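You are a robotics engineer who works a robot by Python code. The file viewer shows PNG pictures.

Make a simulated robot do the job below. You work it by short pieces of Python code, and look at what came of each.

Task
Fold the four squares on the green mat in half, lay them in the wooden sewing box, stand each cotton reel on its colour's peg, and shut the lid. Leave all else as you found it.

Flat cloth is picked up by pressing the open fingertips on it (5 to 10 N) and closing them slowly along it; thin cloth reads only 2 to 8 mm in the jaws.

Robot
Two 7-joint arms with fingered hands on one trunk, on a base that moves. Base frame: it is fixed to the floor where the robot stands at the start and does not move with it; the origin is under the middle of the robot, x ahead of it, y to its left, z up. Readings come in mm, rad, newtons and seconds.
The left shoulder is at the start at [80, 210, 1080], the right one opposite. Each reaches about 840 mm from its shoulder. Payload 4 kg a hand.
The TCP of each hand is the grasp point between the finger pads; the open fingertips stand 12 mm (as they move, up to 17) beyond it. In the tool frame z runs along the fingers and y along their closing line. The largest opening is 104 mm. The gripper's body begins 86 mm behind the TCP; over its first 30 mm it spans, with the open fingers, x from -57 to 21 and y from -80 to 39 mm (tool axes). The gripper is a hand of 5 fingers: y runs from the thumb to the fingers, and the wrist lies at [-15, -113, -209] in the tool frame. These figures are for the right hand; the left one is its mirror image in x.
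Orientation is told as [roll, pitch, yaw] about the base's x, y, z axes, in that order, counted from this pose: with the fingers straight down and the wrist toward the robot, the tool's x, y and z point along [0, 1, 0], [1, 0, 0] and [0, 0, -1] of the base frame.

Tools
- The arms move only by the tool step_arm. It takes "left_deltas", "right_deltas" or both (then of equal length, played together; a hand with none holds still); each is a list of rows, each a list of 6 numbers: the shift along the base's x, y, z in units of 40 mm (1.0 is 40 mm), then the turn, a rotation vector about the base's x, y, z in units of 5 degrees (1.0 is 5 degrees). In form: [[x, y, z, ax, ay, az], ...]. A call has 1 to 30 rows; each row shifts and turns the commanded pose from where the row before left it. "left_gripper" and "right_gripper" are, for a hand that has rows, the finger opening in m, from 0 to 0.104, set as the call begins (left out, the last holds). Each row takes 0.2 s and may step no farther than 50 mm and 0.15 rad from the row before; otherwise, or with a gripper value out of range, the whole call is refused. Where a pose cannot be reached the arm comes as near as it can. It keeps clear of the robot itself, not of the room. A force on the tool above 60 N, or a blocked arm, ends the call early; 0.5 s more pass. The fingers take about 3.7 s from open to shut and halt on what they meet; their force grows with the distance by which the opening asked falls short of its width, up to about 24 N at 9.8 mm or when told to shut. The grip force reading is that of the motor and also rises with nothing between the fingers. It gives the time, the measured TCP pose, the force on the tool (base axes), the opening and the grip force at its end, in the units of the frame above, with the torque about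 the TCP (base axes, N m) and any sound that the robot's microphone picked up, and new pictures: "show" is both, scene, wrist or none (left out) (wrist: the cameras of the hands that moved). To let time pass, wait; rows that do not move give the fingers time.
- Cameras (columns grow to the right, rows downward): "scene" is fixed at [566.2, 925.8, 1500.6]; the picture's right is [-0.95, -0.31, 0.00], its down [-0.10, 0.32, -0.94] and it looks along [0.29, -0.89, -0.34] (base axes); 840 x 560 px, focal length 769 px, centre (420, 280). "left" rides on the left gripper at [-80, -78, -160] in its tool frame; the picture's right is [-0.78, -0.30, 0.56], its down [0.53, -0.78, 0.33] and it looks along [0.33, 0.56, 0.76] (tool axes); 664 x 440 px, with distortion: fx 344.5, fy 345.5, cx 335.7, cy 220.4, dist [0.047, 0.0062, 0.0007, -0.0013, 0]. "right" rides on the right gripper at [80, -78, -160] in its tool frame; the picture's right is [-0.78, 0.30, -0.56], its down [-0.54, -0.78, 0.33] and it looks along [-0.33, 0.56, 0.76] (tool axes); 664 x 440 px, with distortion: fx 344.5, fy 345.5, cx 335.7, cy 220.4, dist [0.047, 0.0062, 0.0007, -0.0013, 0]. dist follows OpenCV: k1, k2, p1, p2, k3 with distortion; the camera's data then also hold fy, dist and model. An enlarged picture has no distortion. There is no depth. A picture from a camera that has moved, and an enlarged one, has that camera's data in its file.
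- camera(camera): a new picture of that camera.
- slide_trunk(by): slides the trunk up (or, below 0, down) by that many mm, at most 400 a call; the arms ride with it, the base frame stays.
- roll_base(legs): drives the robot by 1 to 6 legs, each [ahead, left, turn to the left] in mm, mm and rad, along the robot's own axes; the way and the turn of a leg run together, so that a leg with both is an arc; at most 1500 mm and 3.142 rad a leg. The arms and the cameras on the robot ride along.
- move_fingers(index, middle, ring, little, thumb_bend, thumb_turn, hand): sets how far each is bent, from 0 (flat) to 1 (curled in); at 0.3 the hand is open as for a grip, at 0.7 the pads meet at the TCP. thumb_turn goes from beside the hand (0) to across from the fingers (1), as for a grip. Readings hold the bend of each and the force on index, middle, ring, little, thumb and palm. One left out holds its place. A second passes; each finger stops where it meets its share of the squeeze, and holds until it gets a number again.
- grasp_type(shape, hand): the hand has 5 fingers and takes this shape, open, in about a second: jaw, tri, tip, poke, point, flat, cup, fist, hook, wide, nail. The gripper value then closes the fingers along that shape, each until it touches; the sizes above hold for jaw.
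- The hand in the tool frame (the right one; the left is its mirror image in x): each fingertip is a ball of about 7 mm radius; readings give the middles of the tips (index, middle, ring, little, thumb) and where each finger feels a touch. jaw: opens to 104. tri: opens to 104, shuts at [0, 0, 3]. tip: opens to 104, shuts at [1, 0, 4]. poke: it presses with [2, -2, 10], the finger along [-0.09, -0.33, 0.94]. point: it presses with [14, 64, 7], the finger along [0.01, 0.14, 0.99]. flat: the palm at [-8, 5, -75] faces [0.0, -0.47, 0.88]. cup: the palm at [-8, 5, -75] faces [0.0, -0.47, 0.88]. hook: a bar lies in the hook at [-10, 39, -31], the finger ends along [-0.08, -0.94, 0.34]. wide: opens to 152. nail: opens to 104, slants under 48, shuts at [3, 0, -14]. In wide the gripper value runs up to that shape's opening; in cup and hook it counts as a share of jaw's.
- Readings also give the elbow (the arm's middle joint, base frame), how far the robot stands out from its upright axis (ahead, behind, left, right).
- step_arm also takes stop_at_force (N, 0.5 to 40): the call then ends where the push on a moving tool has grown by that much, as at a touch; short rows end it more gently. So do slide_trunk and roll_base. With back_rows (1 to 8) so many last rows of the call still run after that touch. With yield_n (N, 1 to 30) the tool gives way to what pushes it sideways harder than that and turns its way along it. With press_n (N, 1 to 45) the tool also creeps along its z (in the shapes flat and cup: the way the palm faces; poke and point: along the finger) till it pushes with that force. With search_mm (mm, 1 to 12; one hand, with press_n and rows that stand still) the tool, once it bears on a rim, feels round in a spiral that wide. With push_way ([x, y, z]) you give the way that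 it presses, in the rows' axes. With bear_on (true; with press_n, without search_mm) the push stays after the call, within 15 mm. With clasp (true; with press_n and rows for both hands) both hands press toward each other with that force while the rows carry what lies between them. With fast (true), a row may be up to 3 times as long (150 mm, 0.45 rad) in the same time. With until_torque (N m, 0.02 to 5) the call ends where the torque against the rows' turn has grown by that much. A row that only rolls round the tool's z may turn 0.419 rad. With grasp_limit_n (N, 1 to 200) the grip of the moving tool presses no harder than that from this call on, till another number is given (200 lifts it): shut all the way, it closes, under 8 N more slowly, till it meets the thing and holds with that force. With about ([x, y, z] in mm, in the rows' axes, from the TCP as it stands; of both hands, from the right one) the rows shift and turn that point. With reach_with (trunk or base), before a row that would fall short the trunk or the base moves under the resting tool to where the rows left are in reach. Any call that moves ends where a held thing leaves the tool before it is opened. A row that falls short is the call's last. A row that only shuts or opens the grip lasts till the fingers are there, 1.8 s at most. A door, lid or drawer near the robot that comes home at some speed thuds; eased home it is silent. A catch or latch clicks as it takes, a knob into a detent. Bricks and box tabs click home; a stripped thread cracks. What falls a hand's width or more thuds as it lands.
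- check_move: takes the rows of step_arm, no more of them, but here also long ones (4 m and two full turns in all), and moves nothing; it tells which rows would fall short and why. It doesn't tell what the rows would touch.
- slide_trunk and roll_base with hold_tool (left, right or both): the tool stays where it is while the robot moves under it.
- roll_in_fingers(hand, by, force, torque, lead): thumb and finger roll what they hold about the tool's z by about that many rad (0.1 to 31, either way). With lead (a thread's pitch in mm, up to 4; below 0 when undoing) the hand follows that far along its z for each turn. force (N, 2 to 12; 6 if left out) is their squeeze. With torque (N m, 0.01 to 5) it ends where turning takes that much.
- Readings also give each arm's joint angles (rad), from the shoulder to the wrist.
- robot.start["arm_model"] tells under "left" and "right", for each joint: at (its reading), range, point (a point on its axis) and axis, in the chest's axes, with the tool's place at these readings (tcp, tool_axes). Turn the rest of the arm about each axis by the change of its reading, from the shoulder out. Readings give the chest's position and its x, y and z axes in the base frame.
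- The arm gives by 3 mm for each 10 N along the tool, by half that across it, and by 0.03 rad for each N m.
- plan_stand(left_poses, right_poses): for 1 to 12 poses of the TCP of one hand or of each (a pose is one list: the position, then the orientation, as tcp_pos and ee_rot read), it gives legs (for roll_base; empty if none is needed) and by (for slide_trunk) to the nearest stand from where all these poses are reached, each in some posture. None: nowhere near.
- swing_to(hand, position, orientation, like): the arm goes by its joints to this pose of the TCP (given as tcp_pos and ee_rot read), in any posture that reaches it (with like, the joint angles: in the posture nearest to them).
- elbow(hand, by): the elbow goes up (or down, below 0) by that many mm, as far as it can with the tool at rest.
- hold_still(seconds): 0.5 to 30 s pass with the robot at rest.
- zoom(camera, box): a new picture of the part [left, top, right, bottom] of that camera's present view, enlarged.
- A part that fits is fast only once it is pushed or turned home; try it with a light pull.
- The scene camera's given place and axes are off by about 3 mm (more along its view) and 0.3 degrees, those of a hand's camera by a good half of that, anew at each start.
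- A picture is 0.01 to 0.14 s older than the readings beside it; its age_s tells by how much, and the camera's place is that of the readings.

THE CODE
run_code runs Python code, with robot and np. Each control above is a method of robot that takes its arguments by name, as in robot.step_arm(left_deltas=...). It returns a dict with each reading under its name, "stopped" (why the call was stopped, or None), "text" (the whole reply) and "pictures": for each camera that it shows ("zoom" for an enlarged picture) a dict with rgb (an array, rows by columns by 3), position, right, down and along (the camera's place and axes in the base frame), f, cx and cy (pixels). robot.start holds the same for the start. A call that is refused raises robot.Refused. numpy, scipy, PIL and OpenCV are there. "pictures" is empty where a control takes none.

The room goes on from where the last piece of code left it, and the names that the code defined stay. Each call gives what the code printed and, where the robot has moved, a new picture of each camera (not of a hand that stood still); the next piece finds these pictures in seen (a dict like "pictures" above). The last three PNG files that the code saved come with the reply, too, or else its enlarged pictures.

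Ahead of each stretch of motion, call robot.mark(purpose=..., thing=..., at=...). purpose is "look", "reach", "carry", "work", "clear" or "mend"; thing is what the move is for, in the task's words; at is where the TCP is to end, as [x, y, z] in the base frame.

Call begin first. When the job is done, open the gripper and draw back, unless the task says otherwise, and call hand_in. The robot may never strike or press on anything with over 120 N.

Request:
begin()

```text
The code runs in /workdir/runs/start0.
t: 0.0
left_tcp_pos: [510.9, 234.7, 1157.7]
left_ee_rot: [0.0, 0.002, 0.0]
left_force: [0.0, 0.0, 0.0]
left_moment: [0.0, 0.0, 0.0]
left_opening: 103.6
left_grip_force: 0.1
left_shape: jaw
left_bend: [0.3, 0.3, 0.3, 0.3, 0.3, 0.97]
left_finger forces: [0.0, 0.1, 0.0, 0.1, 0.0, 0.0]
left_fingertips: [[-6.1, 58.5, 3.4], [11.3, 58.8, 3.3], [27.7, 60.1, -0.2], [42.9, 57.1, -18.4], [0.0, -58.8, 1.9]]
left_joint angles: [0.684, 1.787, -0.642, 1.426, 1.171, -2.014, 0.559]
left_elbow: [302.0, 407.0, 1129.0]
right_tcp_pos: [541.4, -159.7, 1162.3]
right_ee_rot: [0.0, 0.002, 0.0]
right_force: [0.0, 0.0, 0.0]
right_moment: [0.0, 0.0, 0.0]
right_opening: 103.6
right_grip_force: 0.1
right_shape: jaw
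right_bend: [0.3, 0.3, 0.3, 0.3, 0.3, 0.97]
right_finger forces: [0.1, 0.0, 0.0, 0.0, 0.0, 0.1]
right_fingertips: [[5.4, 58.6, 2.5], [-10.7, 58.4, 4.1], [-27.5, 58.9, -0.1], [-42.5, 56.9, -18.7], [-0.1, -59.0, 2.1]]
right_joint angles: [0.487, 1.866, -0.773, 1.302, 1.138, -1.948, 0.661]
right_elbow: [331.0, -359.0, 1154.0]
trunk travel left (down, up): [-455.0, 385.0]
robot x, y, heading: [-3.3, -0.5, 0.0]
stands out: [620.0, 270.0, 480.0, 440.0]
chest position: [3.3, 0.3, 1080.3]
chest axes: [[1.0, 0.0001, -0.003], [-0.0001, 1.0, -0.0003], [0.003, 0.0003, 1.0]]
at 0 s; pictures: scene, right, left
```

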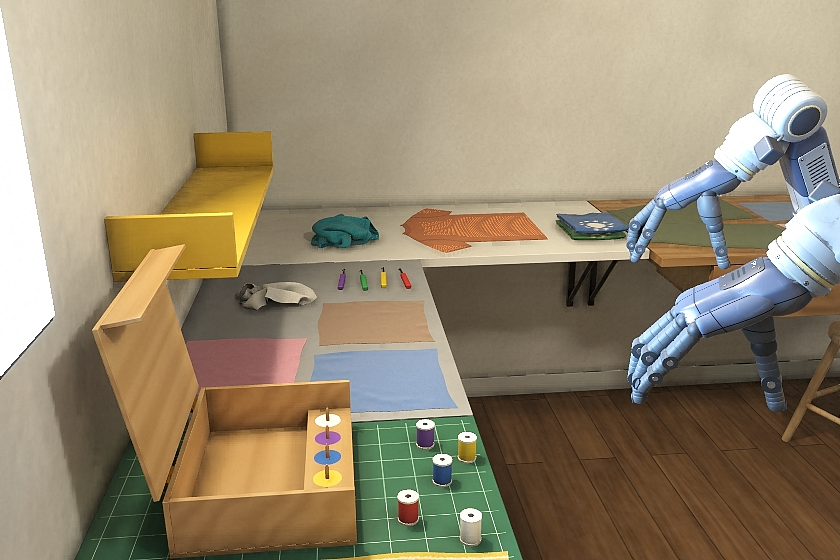

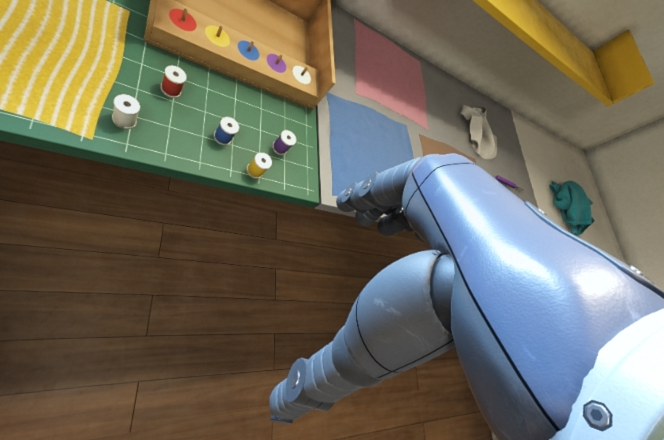

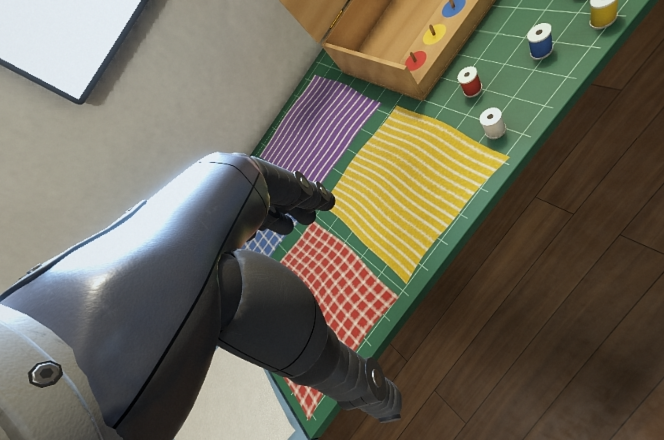

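```python
import numpy as np, cv2, json
from PIL import Image
print(robot.start.keys())
for k,v in robot.start['pictures'].items():
    print(k,{a:(b if a!='rgb' else b.shape) for a,b in v.items()})
print(json.dumps(robot.start['arm_model'],default=lambda o:np.array(o).tolist()))
S0=robot.start['pictures']
for k in S0:
    im=Image.fromarray(S0[k]['rgb']); im=im.resize((im.width*2,im.height*2),Image.LANCZOS); im.save(f's0_{k}.png')
```

```text
dict_keys(['stopped', 'text', 't', 'left_tcp_pos', 'left_ee_rot', 'left_force', 'left_moment', 'left_opening', 'left_grip_force', 'left_shape', 'left_bend', 'left_finger forces', 'left_fingertips', 'left_joint angles', 'left_elbow', 'right_tcp_pos', 'right_ee_rot', 'right_force', 'right_moment', 'right_opening', 'right_grip_force', 'right_shape', 'right_bend', 'right_finger forces', 'right_fingertips', 'right_joint angles', 'right_elbow', 'trunk travel left (down, up)', 'robot x, y, heading', 'stands out', 'chest position', 'chest axes', 'pictures', 'arm_model'])
scene {'position': array([ 566.2,  925.8, 1500.6]), 'right': array([-0.9502, -0.3116,  0.    ]), 'down': array([-0.1048,  0.3196, -0.9417]), 'along': array([ 0.2934, -0.8948, -0.3364]), 'f': 769.3, 'cx': 420.0, 'cy': 280.0, 'age_s': 0.087, 'rgb': (560, 840, 3)}
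right {'position': array([ 463.5,  -79.5, 1322.3]), 'right': array([ 0.297 , -0.7763,  0.556 ]), 'down': array([-0.7767, -0.5351, -0.3323]), 'along': array([ 0.5554, -0.3331, -0.762 ]), 'f': 344.5, 'cx': 335.7, 'cy': 220.4, 'fy': 345.5, 'dist': array([ 0.047 ,  0.0062,  0.0007, -0.0013,  0.    ]), 'model': 'radial', 'age_s': 0.096, 'rgb': (440, 664, 3)}
left {'position': array([ 433.6,  155.3, 1317.9]), 'right': array([-0.2963, -0.7764, -0.5562]), 'down': array([-0.7776,  0.5343, -0.3315]), 'along': array([ 0.5546,  0.3343, -0.762 ]), 'f': 344.5, 'cx': 335.7, 'cy': 220.4, 'fy': 345.5, 'dist': array([ 0.047 ,  0.0062,  0.0007, -0.0013,  0.    ]), 'model': 'radial', 'age_s': 0.108, 'rgb': (440, 664, 3)}
{"left": {"at": [0.68399, 1.78687, -0.64298, 1.42628, 1.17146, -2.01463, 0.55851], "range": [[-1.8675, 1.8675], [-1.15192, 2.16421], [-2.56563, 2.56563], [0.03491, 2.56563], [-2.86234, 2.86234], [-2.00713, 2.00713], [-3.00197, 3.00197]], "point": [[76.5, 209.7, 70.4], [76.7, 209.7, 0.4], [144.8, 265.3, 19.9], [298.8, 406.3, 49.8], [318.1, 346.5, 125.1], [389.5, 248.9, 289.4], [431.9, 249.0, 233.7]], "axis": [[-0.003, -0.0003, 1.0], [0.6319, -0.7751, 0.0017], [-0.7564, -0.6171, -0.2168], [0.6071, -0.5389, -0.5839], [-0.3499, 0.4784, -0.8054], [-0.4212, -0.8483, -0.3209], [-0.6054, -0.0005, 0.7959]], "slides": [false, false, false, false, false, false, false], "tcp": [503.9, 234.0, 80.7], "tool_axes": [[-0.0006, 1.0, 0.0001], [1.0, 0.0006, 0.0045], [0.0045, 0.0001, -1.0]]}, "right": {"at": [0.48764, 1.86558, -0.7737, 1.30236, 1.13865, -1.94796, 0.66078], "range": [[-1.8675, 1.8675], [-1.15192, 2.16421], [-2.56563, 2.56563], [0.03491, 2.56563], [-2.86234, 2.86234], [-2.00713, 2.00713], [-3.00197, 3.00197]], "point": [[76.5, -210.3, 70.3], [76.7, -210.3, 0.3], [152.7, -250.6, 26.6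], [327.2, -359.1, 74.5], [346.3, -291.9, 143.3], [419.9, -175.7, 293.9], [462.3, -175.6, 238.2]], "axis": [[0.003, 0.0003, -1.0], [-0.4685, -0.8834, -0.0016], [0.8445, -0.4484, 0.293], [-0.5165, -0.537, 0.6669], [0.3606, 0.57, 0.7383], [0.4889, -0.7896, 0.3708], [0.6057, 0.0014, -0.7957]], "slides": [false, false, false, false, false, false, false], "tcp": [534.4, -160.3, 85.3], "tool_axes": [[-0.0007, 1.0, 0.0011], [1.0, 0.0007, 0.0049], [0.0049, 0.0011, -1.0]]}}
at 0 s; pictures: s0_scene.png, s0_right.png, s0_left.png
```

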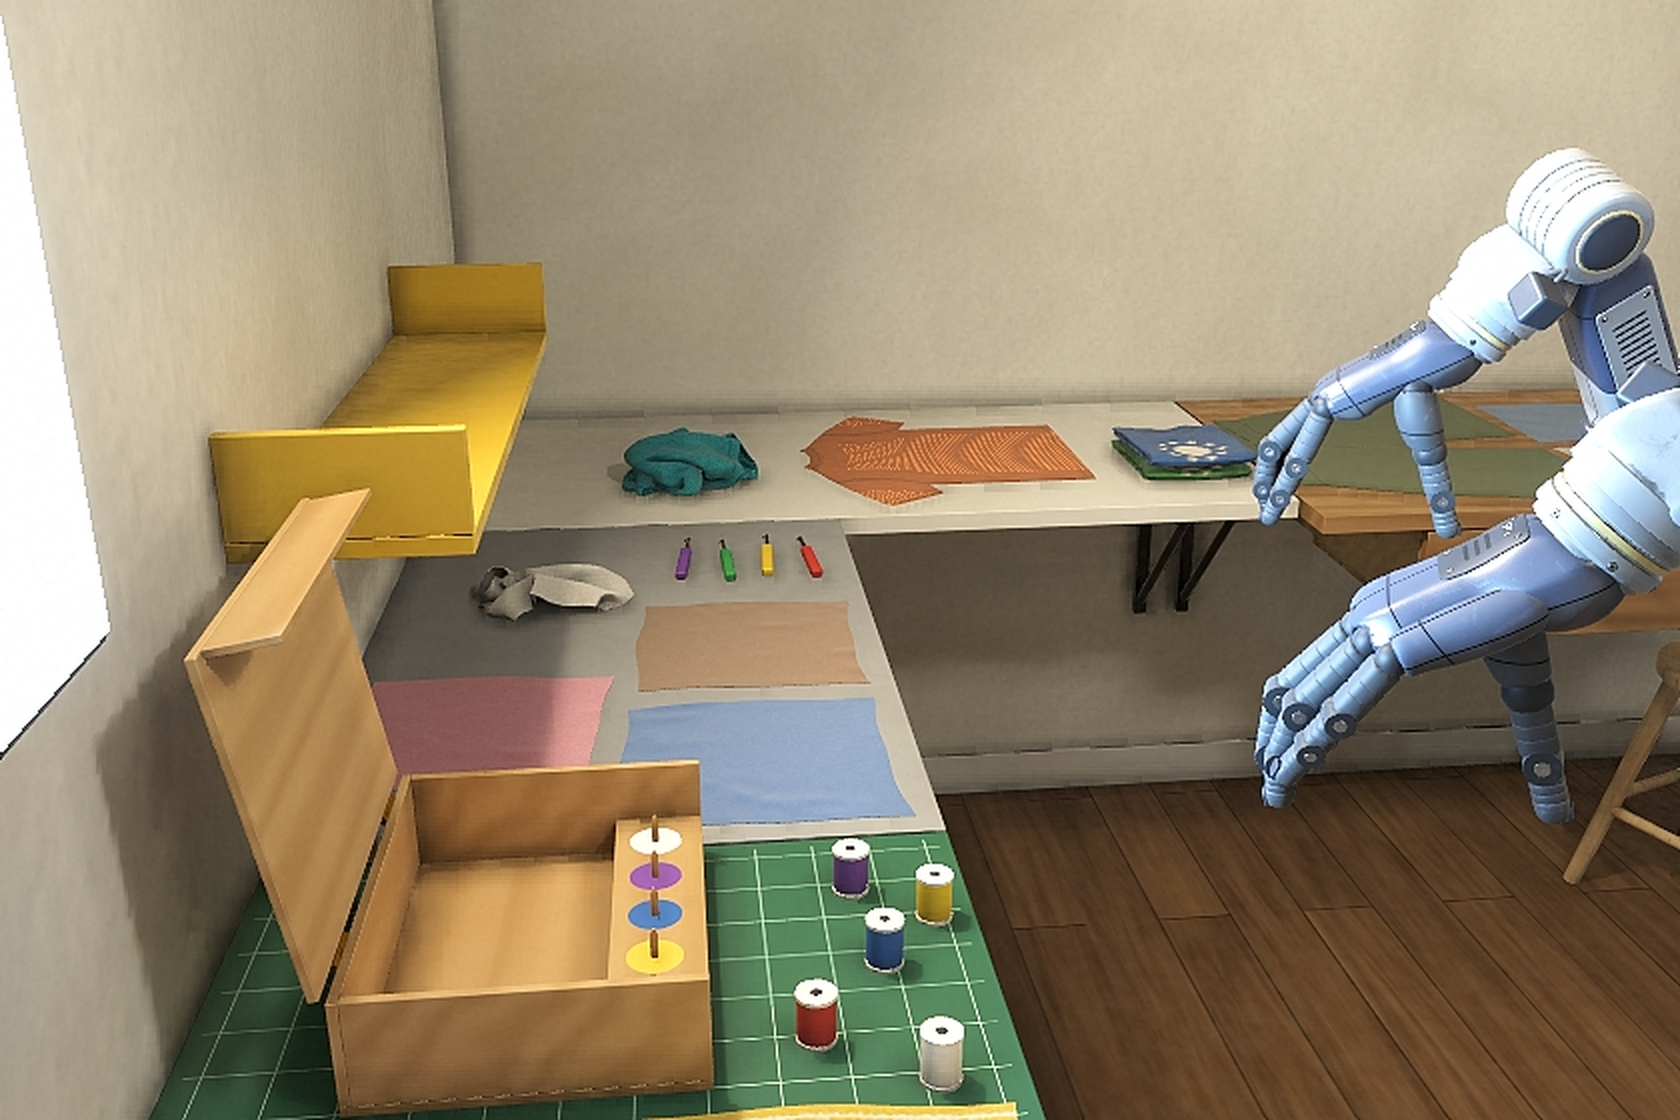

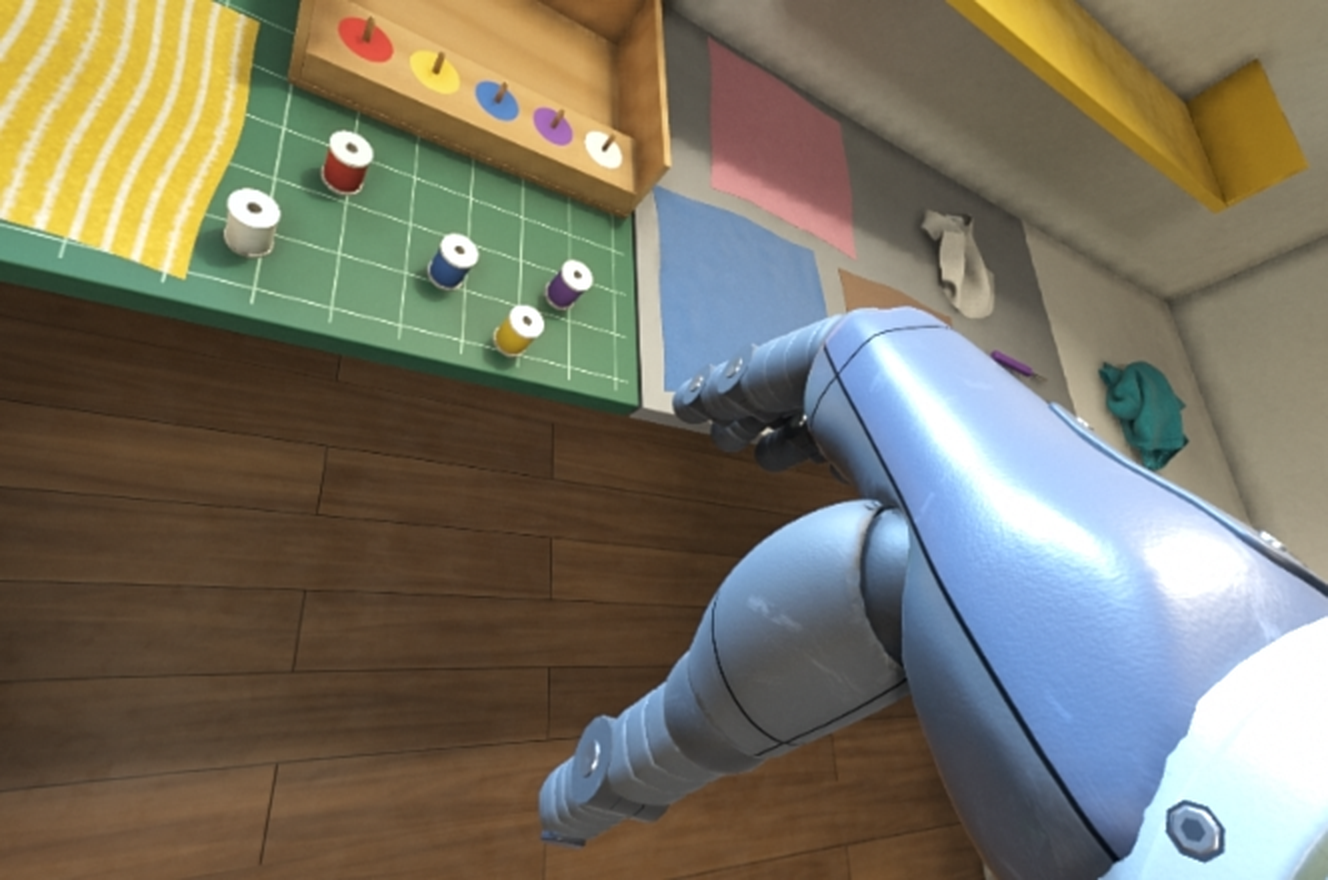

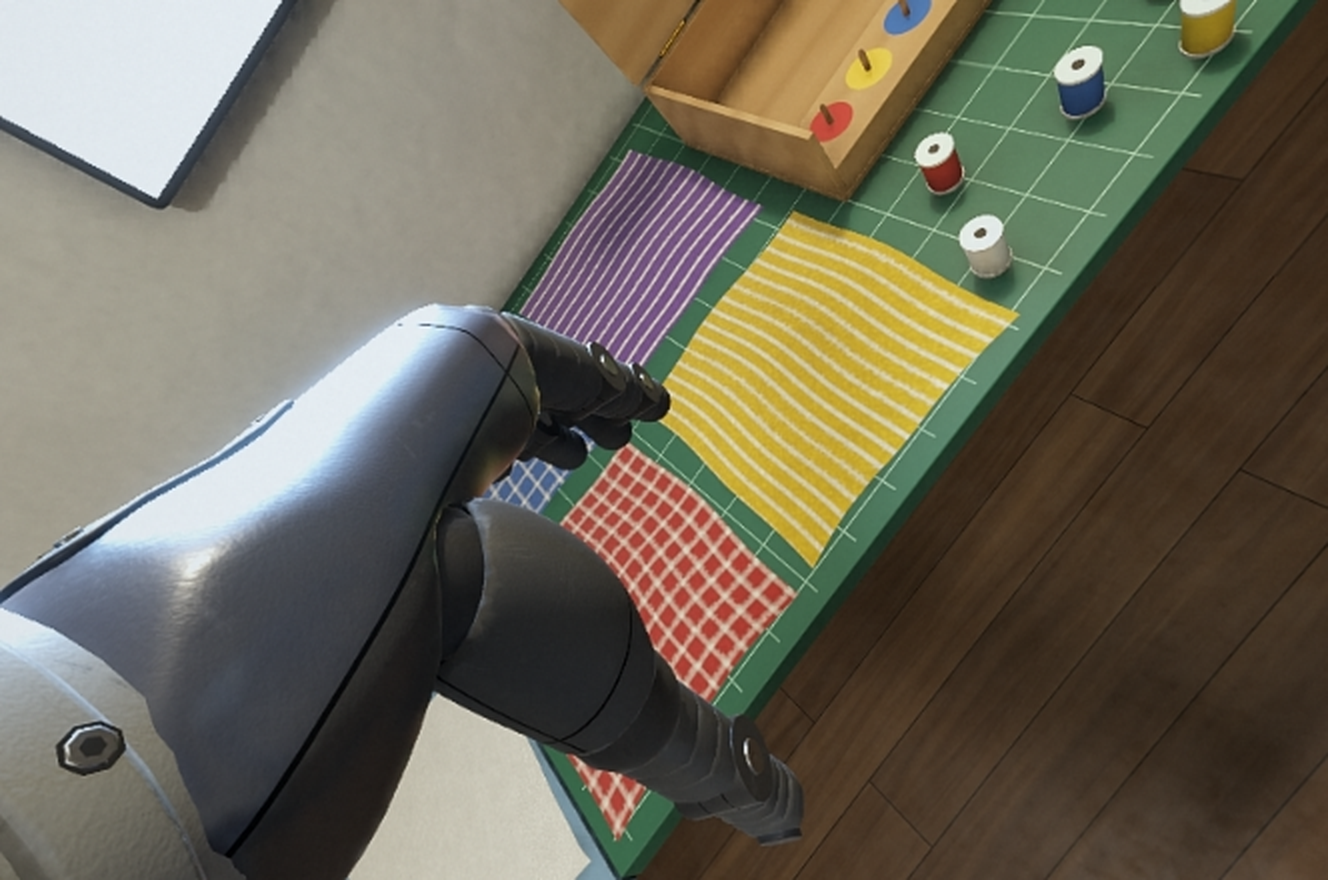

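```python
def ray(p,u,v):
    if 'dist' in p and p.get('dist') is not None:
        K=np.array([[p['f'],0,p['cx']],[0,p.get('fy',p['f']),p['cy']],[0,0,1]])
        x,y=cv2.undistortPoints(np.array([[[u,v]]],float),K,np.array(p['dist']))[0,0]
    else:
        x=(u-p['cx'])/p['f']; y=(v-p['cy'])/p.get('fy',p['f'])
    d=x*np.array(p['right'])+y*np.array(p['down'])+np.array(p['along'])
    return np.array(p['position'],float),d/np.linalg.norm(d)
def onz(p,u,v,z):
    o,d=ray(p,u,v); return o+d*(z-o[2])/d[2]
def proj(p,P):
    P=np.atleast_2d(P)-np.array(p['position'])
    c=np.stack([P@np.array(p['right']),P@np.array(p['down']),P@np.array(p['along'])],1)
    x=c[:,0]/c[:,2]; y=c[:,1]/c[:,2]
    if 'dist' in p and p.get('dist') is not None:
        k1,k2,p1,p2,k3=p['dist']; r2=x*x+y*y; f=1+k1*r2+k2*r2*r2+k3*r2**3
        x,y=x*f+2*p1*x*y+p2*(r2+2*x*x), y*f+p1*(r2+2*y*y)+2*p2*x*y
    return np.stack([p['f']*x+p['cx'],p.get('fy',p['f'])*y+p['cy']],1)
def tri(obs):
    A=np.zeros((3,3));b=np.zeros(3);R=[]
    for p,u,v in obs:
        o,d=ray(p,u,v);M=np.eye(3)-np.outer(d,d);A+=M;b+=M@o;R.append((o,M))
    X=np.linalg.solve(A,b)
    return X,[round(float(np.linalg.norm(M@(X-o))),1) for o,M in R]
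np.set_printoptions(precision=1,suppress=True)
Z={}
for name,cam,box in [('sb','scene',[80,230,380,560]),('sr','scene',[290,380,530,560]),('lb','left',[270,0,500,150])]:
    r=robot.zoom(camera=cam,box=box); Z[name]=r['pictures']['zoom']; print(name,{a:(b if a!='rgb' else b.shape) for a,b in Z[name].items()})
```

```text
sb {'position': array([ 566.2,  925.8, 1500.6]), 'right': array([-1. , -0.3,  0. ]), 'down': array([-0.1,  0.3, -0.9]), 'along': array([ 0.3, -0.9, -0.3]), 'f': 1305.5, 'cx': 712.7, 'cy': 84.8, 'age_s': 0.087, 'rgb': (560, 840, 3)}
sr {'position': array([ 566.2,  925.8, 1500.6]), 'right': array([-1. , -0.3,  0. ]), 'down': array([-0.1,  0.3, -0.9]), 'along': array([ 0.3, -0.9, -0.3]), 'f': 2393.4, 'cx': 451.1, 'cy': -311.1, 'age_s': 0.087, 'rgb': (560, 840, 3)}
lb {'position': array([ 433.6,  155.3, 1317.9]), 'right': array([-0.3, -0.8, -0.6]), 'down': array([-0.8,  0.5, -0.3]), 'along': array([ 0.6,  0.3, -0.8]), 'f': 1003.1, 'cx': 190.4, 'cy': 629.7, 'age_s': 0.108, 'rgb': (441, 664, 3)}
at 0 s; pictures: 002_zoom.png, 003_zoom.png, 004_zoom.png
```

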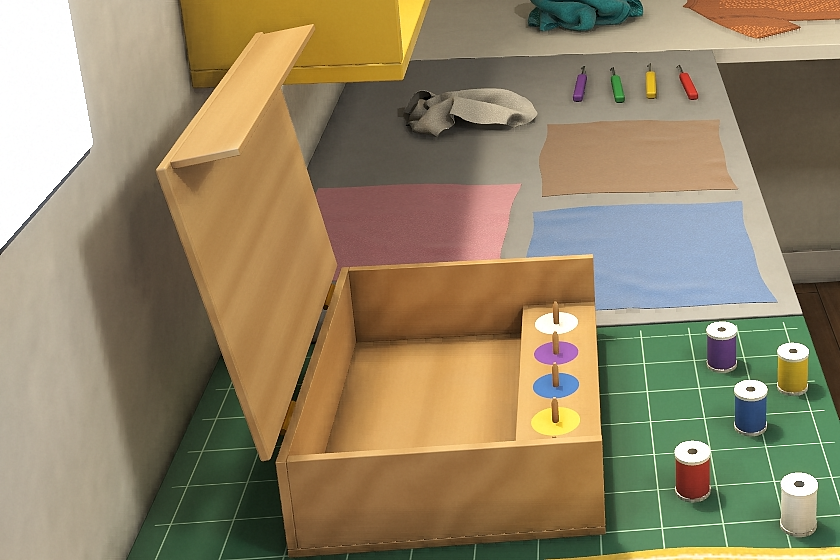

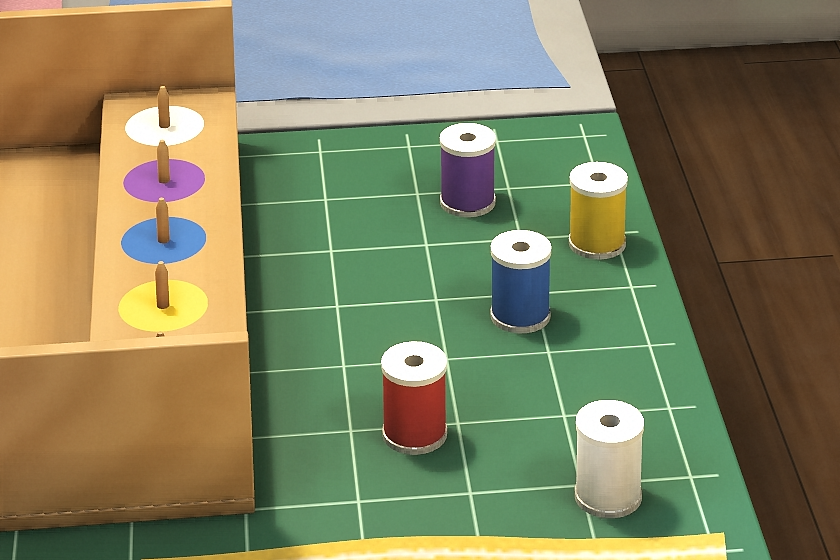

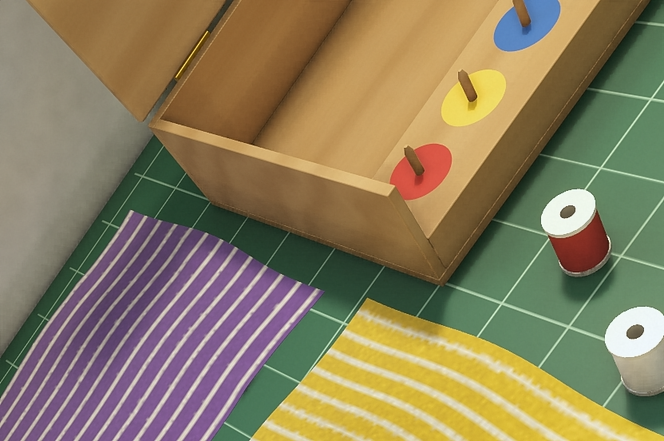

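```python
for name,cam,box in [('rb','right',[130,0,350,146]),('rr','right',[90,50,330,210]),('lr','left',[430,0,650,146])]:
    r=robot.zoom(camera=cam,box=box); Z[name]=r['pictures']['zoom']; print(name,Z[name]['f'],Z[name]['cx'],Z[name]['cy'])
```

```text
rb 1060.6 620.0 664.5
rr 961.1 673.4 468.8
lr 1055.9 -273.7 659.7
at 0 s; pictures: 005_zoom.png, 006_zoom.png, 007_zoom.png
```

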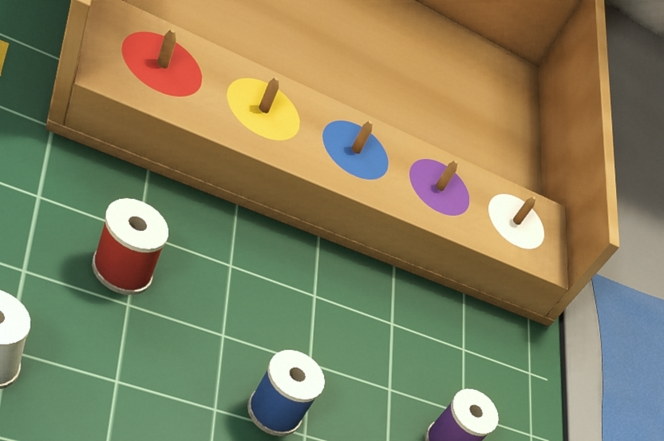

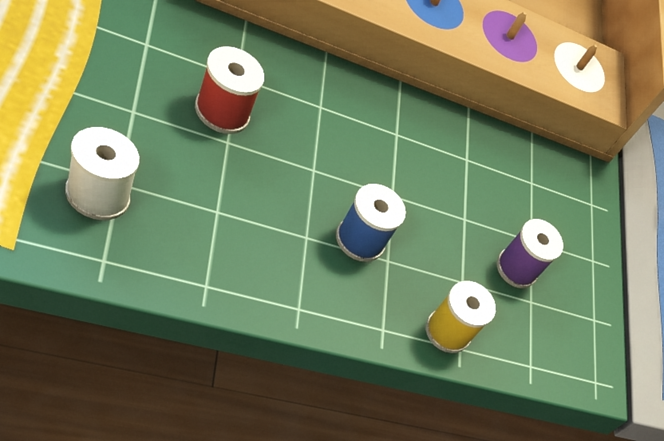

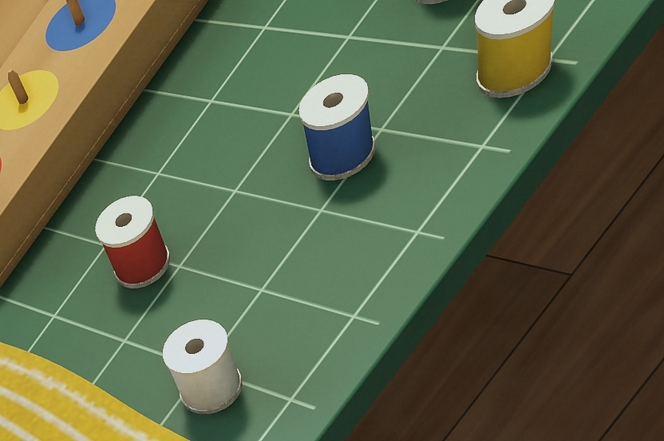

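```python
sr,sb,lb,rb,rr,lr=[Z[k] for k in ['sr','sb','lb','rb','rr','lr']]
obs={
'reel red':[(sr,414,360.5),(rr,236,69),(lr,123.5,220)],
'reel white':[(sr,610,421),(rr,106,152.5),(lr,195,346)],
'reel blue':[(sr,520.5,246.5),(rr,381,206),(lr,333,100)],
'reel yellow':[(sr,598.5,177),(rr,473,303),(lr,515,7)],
'reel purple':[(sr,467.5,137),(rr,542,239)],
'disc red':[(lb,421,171.5),(rb,162,64)],
'disc yellow':[(sr,163,305),(lb,473.5,98),(rb,263.5,109)],
'disc blue':[(sr,163.5,240),(lb,527,22),(rb,355.5,150)],
'disc purple':[(sr,164,180),(rb,439.5,187)],
'disc white':[(sr,164.5,125),(rb,516,221.5)],
'tip red':[(sr,160.5,334),(lb,408,148),(rb,171,31)],
'tip yellow':[(sr,161,263),(lb,461.5,71),(rb,275,79)],
'tip blue':[(sr,162,199),(rb,369,123)],
'tip purple':[(sr,162.5,141),(rb,454,162)],
'tip white':[(sr,163,87),(rb,532,198)],
'box FL bottom':[(sr,254,513),(lb,442,286),(rb,48,130)],
'box FL top':[(sr,248,340),(lb,389,196)],
'box FR top':[(sb,593,255),(rb,619,246)],
'box BL top':[(sb,277,462),(lb,149,126)],
'box BL bot':[(sb,288,556),(lb,211,204)],
'mat FR':[(sr,616,113),(rr,628,422)],
'yel corner':[(sr,724,534),(rr,14,250),(S0['left'],509,157.5)],
}
P={}
for k,o in obs.items():
    P[k],e=tri(o); print(k,P[k],e)
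```

```text
reel red [869.6  52.8 844.6] [1.0, 0.8, 0.2]
reel white [773.8  67.3 844.5] [0.7, 0.6, 0.1]
reel blue [849.9 -51.4 844.7] [1.2, 1.1, 0.3]
reel yellow [ 829.8 -125.4  845. ] [1.4, 1.0, 0.6]
reel purple [ 906.2 -142.2  845.2] [1.6, 1.6]
disc red [970.6  99.  846.4] [0.2, 0.2]
disc yellow [996.5  48.5 844.5] [1.1, 0.4, 1.0]
disc blue [1019.5   -2.3  844.7] [1.1, 0.5, 1.3]
disc purple [1042.4  -52.7  845. ] [1.3, 1.3]
disc white [1065.1 -103.4  845. ] [1.6, 1.6]
tip red [973.2  99.4 867. ] [1.2, 1.1, 0.9]
tip yellow [996.3  48.6 867.5] [1.4, 0.8, 1.1]
tip blue [1019.1   -1.9  867.9] [1.4, 1.4]
tip purple [1041.8  -52.2  868.1] [1.5, 1.5]
tip white [1064.6 -102.8  868.3] [1.8, 1.8]
box FL bottom [919.5 126.5 804.7] [0.3, 0.6, 0.6]
box FL top [919.6 125.7 893.1] [0.7, 0.7]
box FR top [1049.8 -162.1  893.9] [1.0, 1.0]
box BL top [1145.7  228.1  892.4] [0.4, 0.4]
box BL bot [1146.   229.4  805.5] [0.5, 0.5]
mat FR [ 854.2 -261.6  804.2] [1.7, 1.7]
yel corner [719.9  76.8 805.3] [0.5, 0.8, 1.0]
at 0 s; pictures: none, as the robot has not moved
```

```python
th=np.arctan2(*( (P['box BL top']-P['box FL top'])[[1,0]] )); print(np.degrees(th))
d=P['tip red']-P['tip white']; print(np.degrees(np.arctan2(-d[0],d[1])))
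TH=np.radians(24.3)
U=np.array([np.cos(TH),np.sin(TH),0]);V=np.array([-np.sin(TH),np.cos(TH),0]);W=np.array([0,0,1.])
RT=np.stack([U,V,W],1)
def T(p): return np.asarray(p,float)@RT      # base -> table
def B(p): return np.asarray(p,float)@RT.T    # table -> base
for k in P: print(k,T(P[k]))
from PIL import ImageDraw
def ortho(p,z,u0,u1,v0,v1,s=1.0,grid=50,name=None,pts=()):
    # image: up = +u, left = +v
    us=np.arange(u1,u0,-1/s); vs=np.arange(v1,v0,-1/s)
    VV,UU=np.meshgrid(vs,us)
    X=B(np.stack([UU.ravel(),VV.ravel(),np.full(UU.size,z)],1))
    px=proj(p,X).astype(np.float32)
    c=(X-np.array(p['position']))
    dep=c@np.array(p['along']); bad=dep<0.45*np.linalg.norm(c,axis=1)
    px[bad]=-10
    im=cv2.remap(p['rgb'],px[:,0].reshape(UU.shape),px[:,1].reshape(UU.shape),cv2.INTER_CUBIC)
    I=Image.fromarray(im); D=ImageDraw.Draw(I,'RGBA')
    if grid:
        for u in range(int(np.ceil(u0/grid)*grid),int(u1),grid):
            D.line([(0,(u1-u)*s),(I.width,(u1-u)*s)],fill=(0,255,255,70)); D.text((2,(u1-u)*s),str(u),fill=(255,255,0,255))
        for v in range(int(np.ceil(v0/grid)*grid),int(v1),grid):
            D.line([((v1-v)*s,0),((v1-v)*s,I.height)],fill=(0,255,255,70)); D.text(((v1-v)*s+2,2),str(v),fill=(255,255,0,255))
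    for q in pts:
        x,y=(v1-q[1])*s,(u1-q[0])*s; D.ellipse([x-3,y-3,x+3,y+3],outline=(255,0,255,255))
    if name: I.save(name)
    return I
ortho(S0['left'],805,600,1300,-650,450,s=1.4,name='o1.png')
ortho(S0['right'],805,600,1300,-1000,100,s=1.2,name='o2.png');
```

```text
24.377511899978636
24.323180994552462
reel red [ 814.2 -309.7  844.6]
reel white [ 733.  -257.1  844.5]
reel blue [ 753.4 -396.6  844.7]
reel yellow [ 704.7 -455.8  845. ]
reel purple [ 767.4 -502.5  845.2]
disc red [ 925.4 -309.2  846.4]
disc yellow [ 928.2 -365.8  844.5]
disc blue [ 928.2 -421.7  844.7]
disc purple [ 928.3 -477.   845. ]
disc white [ 928.2 -532.6  845. ]
tip red [ 927.9 -309.9  867. ]
tip yellow [ 928.  -365.7  867.5]
tip blue [ 928.  -421.1  867.9]
tip purple [ 928.1 -476.3  868.1]
tip white [ 928.  -531.8  868.3]
box FL bottom [ 890.1 -263.   804.7]
box FL top [ 889.9 -263.9  893.1]
box FR top [ 890.  -579.7  893.9]
box BL top [1138.1 -263.6  892.4]
box BL bot [1138.8 -262.5  805.5]
mat FR [ 670.9 -589.9  804.2]
yel corner [ 687.7 -226.2  805.3]
at 0 s; pictures: o1.png, o2.png
```

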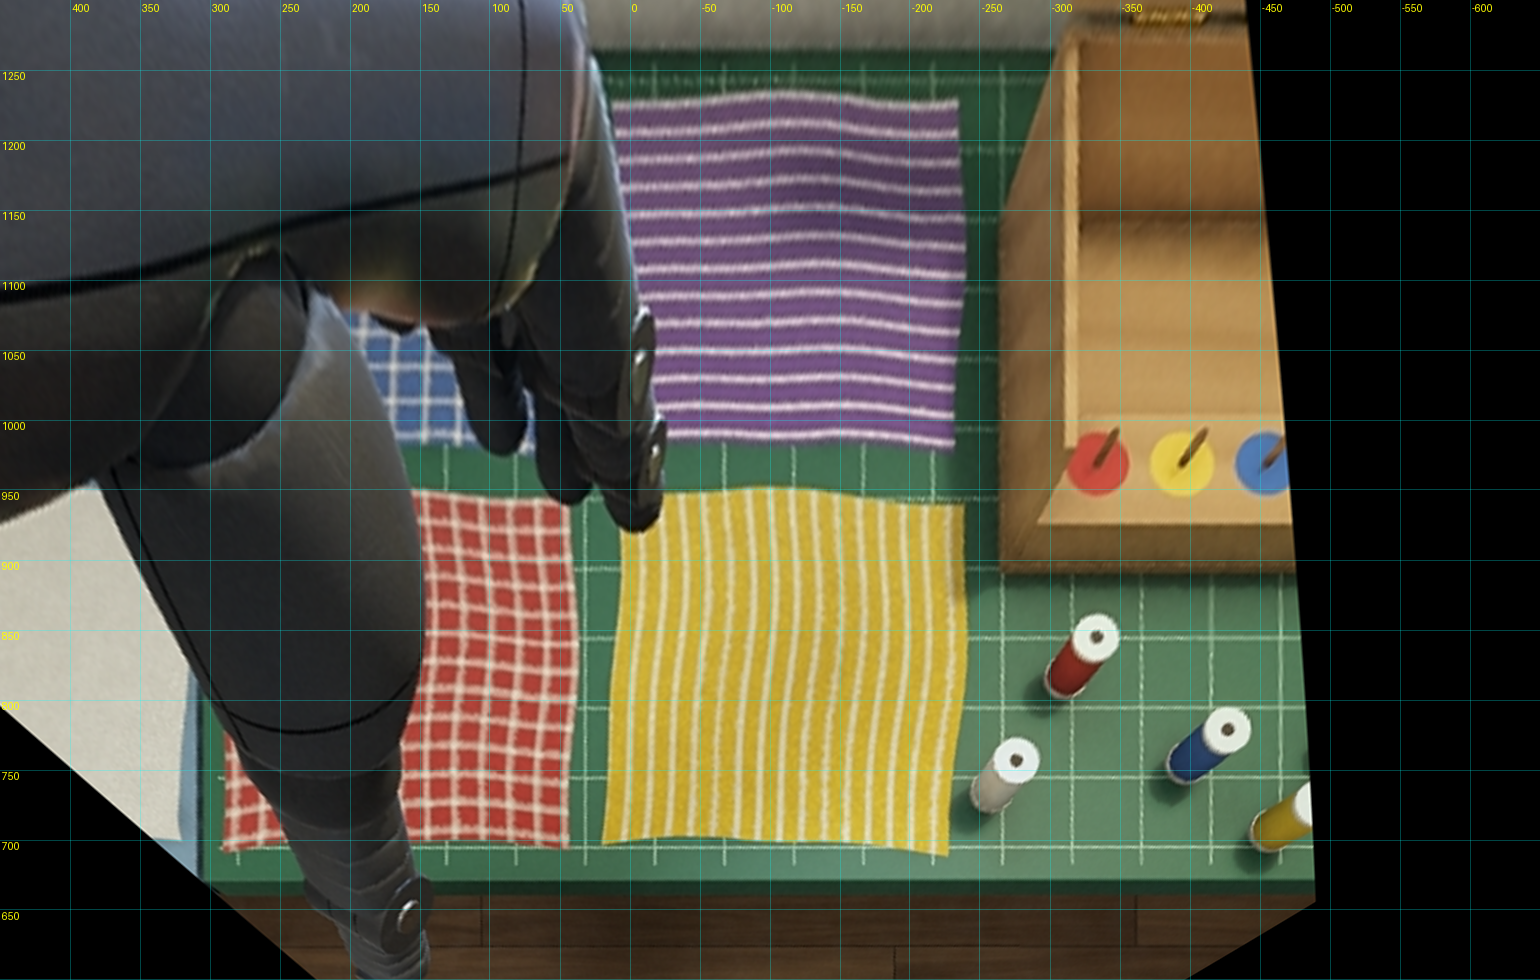

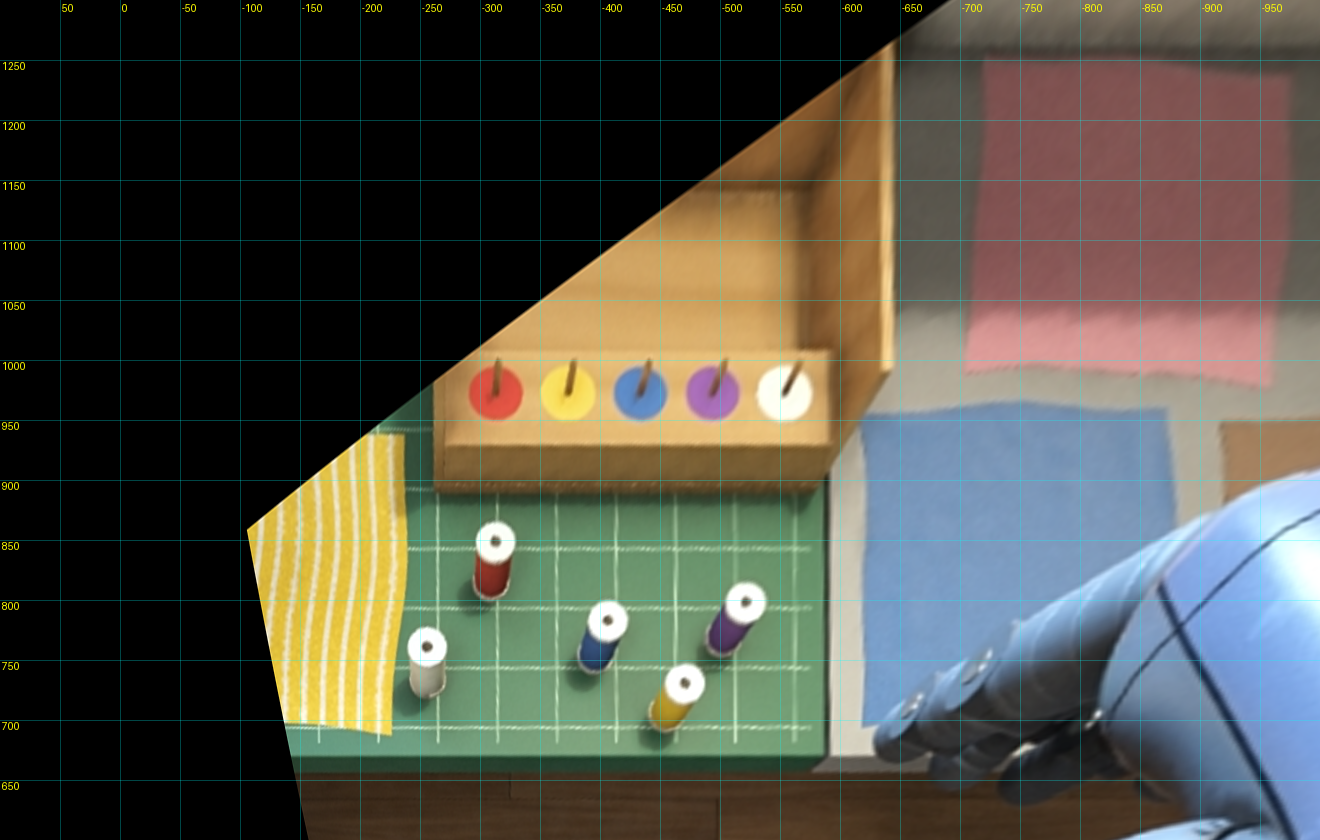

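```python
for name,cam,box in [('ll','left',[170,300,380,440]),('slid','scene',[80,230,230,350]),('sh','scene',[560,60,840,440])]:
    r=robot.zoom(camera=cam,box=box); Z[name]=r['pictures']['zoom']; print(name,Z[name]['f'],Z[name]['cx'],Z[name]['cy'])
```

```text
ll 1103.2 522.4 -248.4
slid 3590.0 1656.7 233.3
sh 1133.7 221.1 324.2
at 0 s; pictures: 008_zoom.png, 009_zoom.png, 010_zoom.png
```

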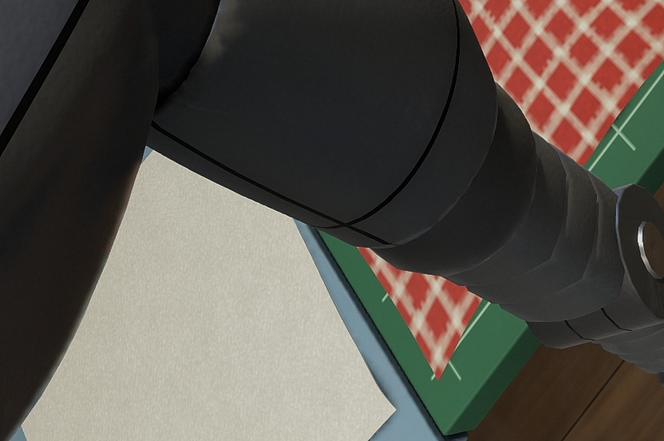

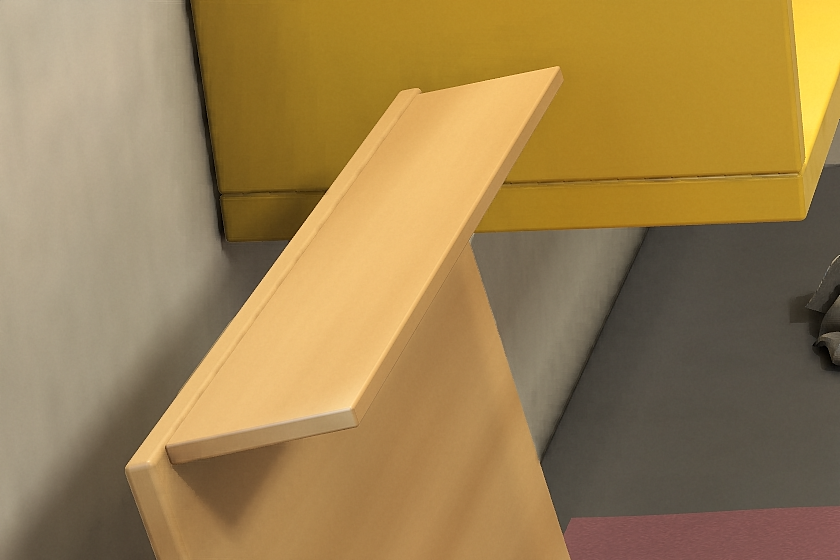

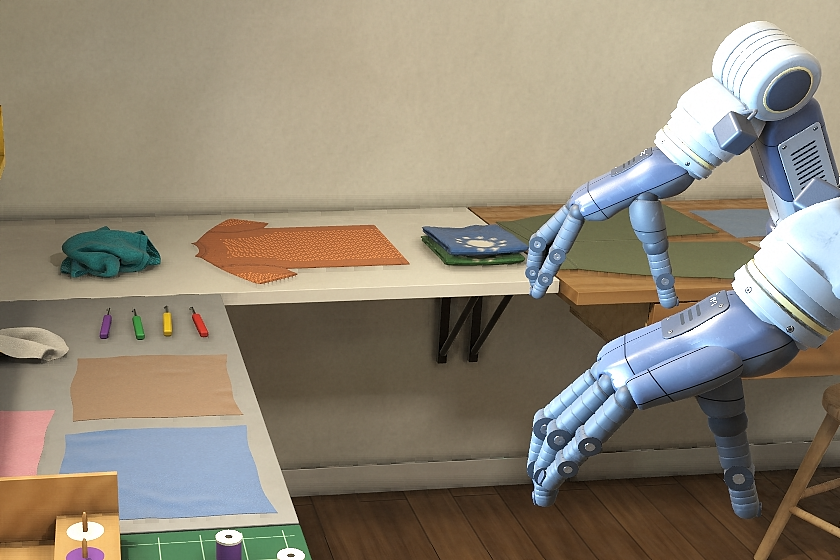

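```python
from scipy.spatial.transform import Rotation as Rot
from scipy.optimize import least_squares
def onv(p,u,v,vv):
    o,d=ray(p,u,v); o=T(o); d=T(d); return o+d*(vv-o[1])/d[1]
sl=Z['slid']
for nm,(a,b),vv in [('outer top',(126,468),-263),('inner top',(152,468),-263),('flap tip top',(353,410),-272),('flap tip bot',(357,427),-272),('flap root top',(168,446),-272),('far outer',(401,91),-580),('far flap',(559,67),-571)]:
    print(nm,onv(sl,a,b,vv))
for nm,(a,b),vv in [('lid bot outer',(261,460),-263),('lid bot inner',(271,460),-263),('hinge',(287,420),-320),('back wall inner top',(289,460),-263),('floor back R',(356,341),-572),('floor rail R',(519,339),-572),('rail top back R',(523,307),-572)]:
    print(nm,onv(sb,a,b,vv))
R0=np.array([[0,1,0],[1,0,0],[0,0,-1.]]).T
def Rm(rpy): return Rot.from_euler('xyz',rpy).as_matrix()@R0
def rpy(R): return Rot.from_matrix(R@R0.T).as_euler('xyz')
AM=robot.start['arm_model']
def fk(h,q,full=False):
    m=AM[h]; R=np.eye(3); t=np.zeros(3); pts=[]
    for a,p,q0,qq in zip(m['axis'],m['point'],m['at'],q):
        a=np.array(a,float);a/=np.linalg.norm(a);p=np.array(p,float)
        pts.append(R@p+t)
        Rj=Rot.from_rotvec(a*(qq-q0)).as_matrix()
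        t=t+R@(p-Rj@p); R=R@Rj
    out=(R@np.array(m['tcp'])+t, R@np.array(m['tool_axes']).T)
    return out+(np.array(pts),) if full else out
def ik(h,p,R,q0=None):
    m=AM[h]; rg=np.array(m['range']); q0=np.array(m['at']) if q0 is None else q0
    q0=np.clip(q0,rg[:,0]+.02,rg[:,1]-.02)
    def f(q):
        a,b=fk(h,q); return np.r_[(a-p),200*Rot.from_matrix(b@R.T).as_rotvec(),0.5*(q-q0)]
    s=least_squares(f,q0,bounds=(rg[:,0]+.01,rg[:,1]-.01)); return s.x,np.linalg.norm(s.fun[:6])
# orientation in table frame: yaw (deg, CCW), tilt (deg, fingers forward), roll
def RTab(yaw=0,tilt=0,roll=0):
    return Rot.from_euler('z',yaw,degrees=True).as_matrix()@Rot.from_euler('y',-tilt,degrees=True).as_matrix()@Rot.from_euler('x',roll,degrees=True).as_matrix()@R0
def RB(*a,**k): return RT@RTab(*a,**k)
def pose(pt,**k): return list(B(pt))+list(rpy(RB(**k)))
L=[pose([820,-18,815],yaw=-12),pose([1105,-18,815],yaw=-12),pose([1115,-329,940],yaw=-12,tilt=10),pose([1000,-329,835],yaw=-12)]
Rr=[pose([820,-202,815],yaw=12),pose([1105,-202,815],yaw=12),pose([1115,-513,940],yaw=12,tilt=10),pose([1000,-513,835],yaw=12)]
r=robot.plan_stand(left_poses=L,right_poses=Rr); print(r)
```

```text
outer top [1193.2 -263.  1138.4]
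inner top [1186.9 -263.  1138.1]
flap tip top [1138.3 -272.  1148.1]
flap tip bot [1137.9 -272.  1143.4]
flap root top [1185.1 -272.  1140.3]
far outer [1193.2 -580.  1139.8]
far flap [1138.9 -571.  1149.1]
lid bot outer [1149.6 -263.   895.9]
lid bot inner [1142.2 -263.   895.3]
hinge [1141.6 -320.   892.7]
back wall inner top [1128.9 -263.   894.3]
floor back R [1130.8 -572.   815.5]
floor rail R [ 968.6 -572.   807.5]
rail top back R [ 962.8 -572.   844.1]
{'stopped': None, 'text': 'legs: [[600.0, 225.0, 0.0]]\nby: 100.0', 'legs': [[600.0, 225.0, 0.0]], 'by': 100.0, 'pictures': {}}
at 0 s; pictures: scene
```

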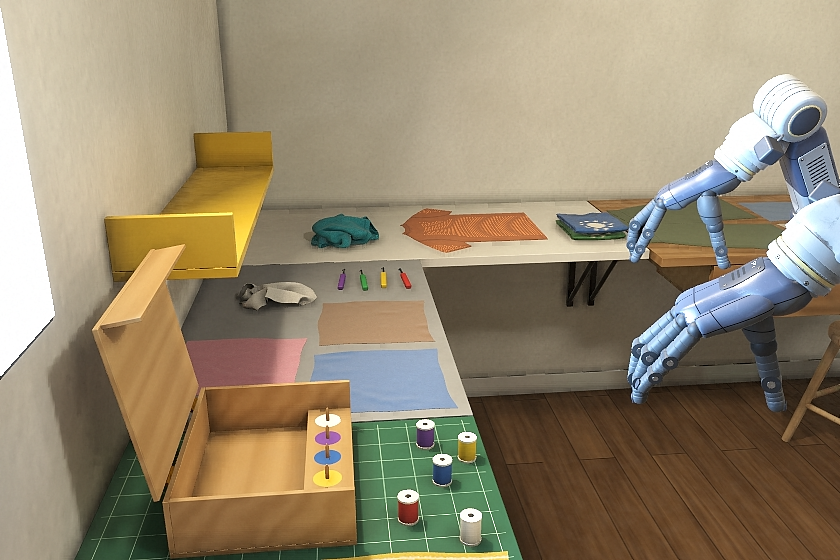

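```python
np.set_printoptions(precision=2,suppress=True,linewidth=160)
def test(u0,v0,cz,seq,verbose=True):
    worst=0
    for h,poses in seq.items():
        q=None
        for pt,k in poses:
            p=np.array(pt,float)-np.array([u0+6,v0,cz])
            q,e=ik(h,p,RTab(**k),q); a,b,pts=fk(h,q,True)
            worst=max(worst,e)
            if verbose: print(h,pt,k,'err %.1f'%e,'q',q,'elbow',np.round(pts[3]+[u0+6,v0,cz]),'reach %.0f'%np.linalg.norm(pts[5]-pts[1]))
    return worst
def two(u,vc,z,yaw=12,tilt=0,half=92):
    return ([u,vc+half,z],dict(yaw=-yaw,tilt=tilt)),([u,vc-half,z],dict(yaw=yaw,tilt=tilt))
ws=[two(820,-110,815),two(820,-110,1030),two(1060,-421,1030),two(1115,-421,940,tilt=12),two(1000,-421,835),two(1105,-110,815),two(1090,-110,1030)]
seq={'left':[w[0] for w in ws],'right':[w[1] for w in ws]}
for u0 in (380,420,460):
  for cz in (1080,1180,1280):
    print(u0,cz,round(test(u0,-265,cz,seq,False),1))
test(440,-265,1130,seq)
```

```text
380 1080 0.0
380 1180 4.1
380 1280 32.0
420 1080 0.0
420 1180 0.0
420 1280 4.5
460 1080 0.0
460 1180 0.0
460 1280 0.0
left [820, -18, 815] {'yaw': -12, 'tilt': 0} err 0.0 q [ 0.82 -0.03 -0.44  2.22  0.33 -1.64 -0.48] elbow [500. -69. 831.] reach 230
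left [820, -18, 1030] {'yaw': -12, 'tilt': 0} err 0.0 q [ 1.07  1.17 -0.68  2.22  1.26 -2.    0.51] elbow [642. 187. 999.] reach 231
left [1060, -329, 1030] {'yaw': -12, 'tilt': 0} err 0.0 q [-0.05  1.52 -1.03  1.04  0.79 -1.52  0.7 ] elbow [ 822.  -54. 1107.] reach 502
left [1115, -329, 940] {'yaw': -12, 'tilt': 12} err 0.0 q [ 0.    1.31 -1.15  1.05  0.55 -1.16  0.8 ] elbow [ 811.  -36. 1047.] reach 499
left [1000, -329, 835] {'yaw': -12, 'tilt': 0} err 0.0 q [ 0.08  1.09 -1.26  1.34  0.51 -1.34  0.95] elbow [784. -16. 988.] reach 446
left [1105, -18, 815] {'yaw': -12, 'tilt': 0} err 0.0 q [ 0.66  1.06 -1.12  1.09  0.87 -1.04  0.08] elbow [716. 116. 977.] reach 492
left [1090, -18, 1030] {'yaw': -12, 'tilt': 0} err 0.0 q [ 0.64  1.45 -0.94  1.17  1.07 -1.45  0.16] elbow [ 751.  134. 1084.] reach 478
right [820, -202, 815] {'yaw': 12, 'tilt': 0} err 0.0 q [ 0.14  1.02 -1.61  1.89  0.39 -1.64  1.44] elbow [ 774. -530.  974.] reach 320
right [820, -202, 1030] {'yaw': 12, 'tilt': 0} err 0.0 q [-0.01  1.54 -1.12  1.88  0.98 -2.    1.39] elbow [ 823. -490. 1113.] reach 321
right [1060, -513, 1030] {'yaw': 12, 'tilt': 0} err 0.0 q [ 0.7   1.41 -0.92  1.32  1.06 -1.51  0.21] elbow [ 737. -678. 1071.] reach 449
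right [1115, -513, 940] {'yaw': 12, 'tilt': 12} err 0.0 q [ 0.73  1.15 -1.01  1.31  0.87 -1.1   0.14] elbow [ 714. -667. 1000.] reach 452
right [1000, -513, 835] {'yaw': 12, 'tilt': 0} err 0.0 q [ 0.97  0.91 -1.21  1.61  0.76 -1.25  0.2 ] elbow [ 640. -677.  941.] reach 387
right [1105, -202, 815] {'yaw': 12, 'tilt': 0} err 0.0 q [-0.1   1.19 -1.16  0.78  0.63 -1.05  0.69] elbow [ 800. -467. 1014.] reach 540
right [1090, -202, 1030] {'yaw': 12, 'tilt': 0} err 0.0 q [-0.1   1.55 -1.02  0.87  0.79 -1.45  0.62] elbow [ 823. -463. 1115.] reach 527
at 0 s; pictures: none, as the robot has not moved
```

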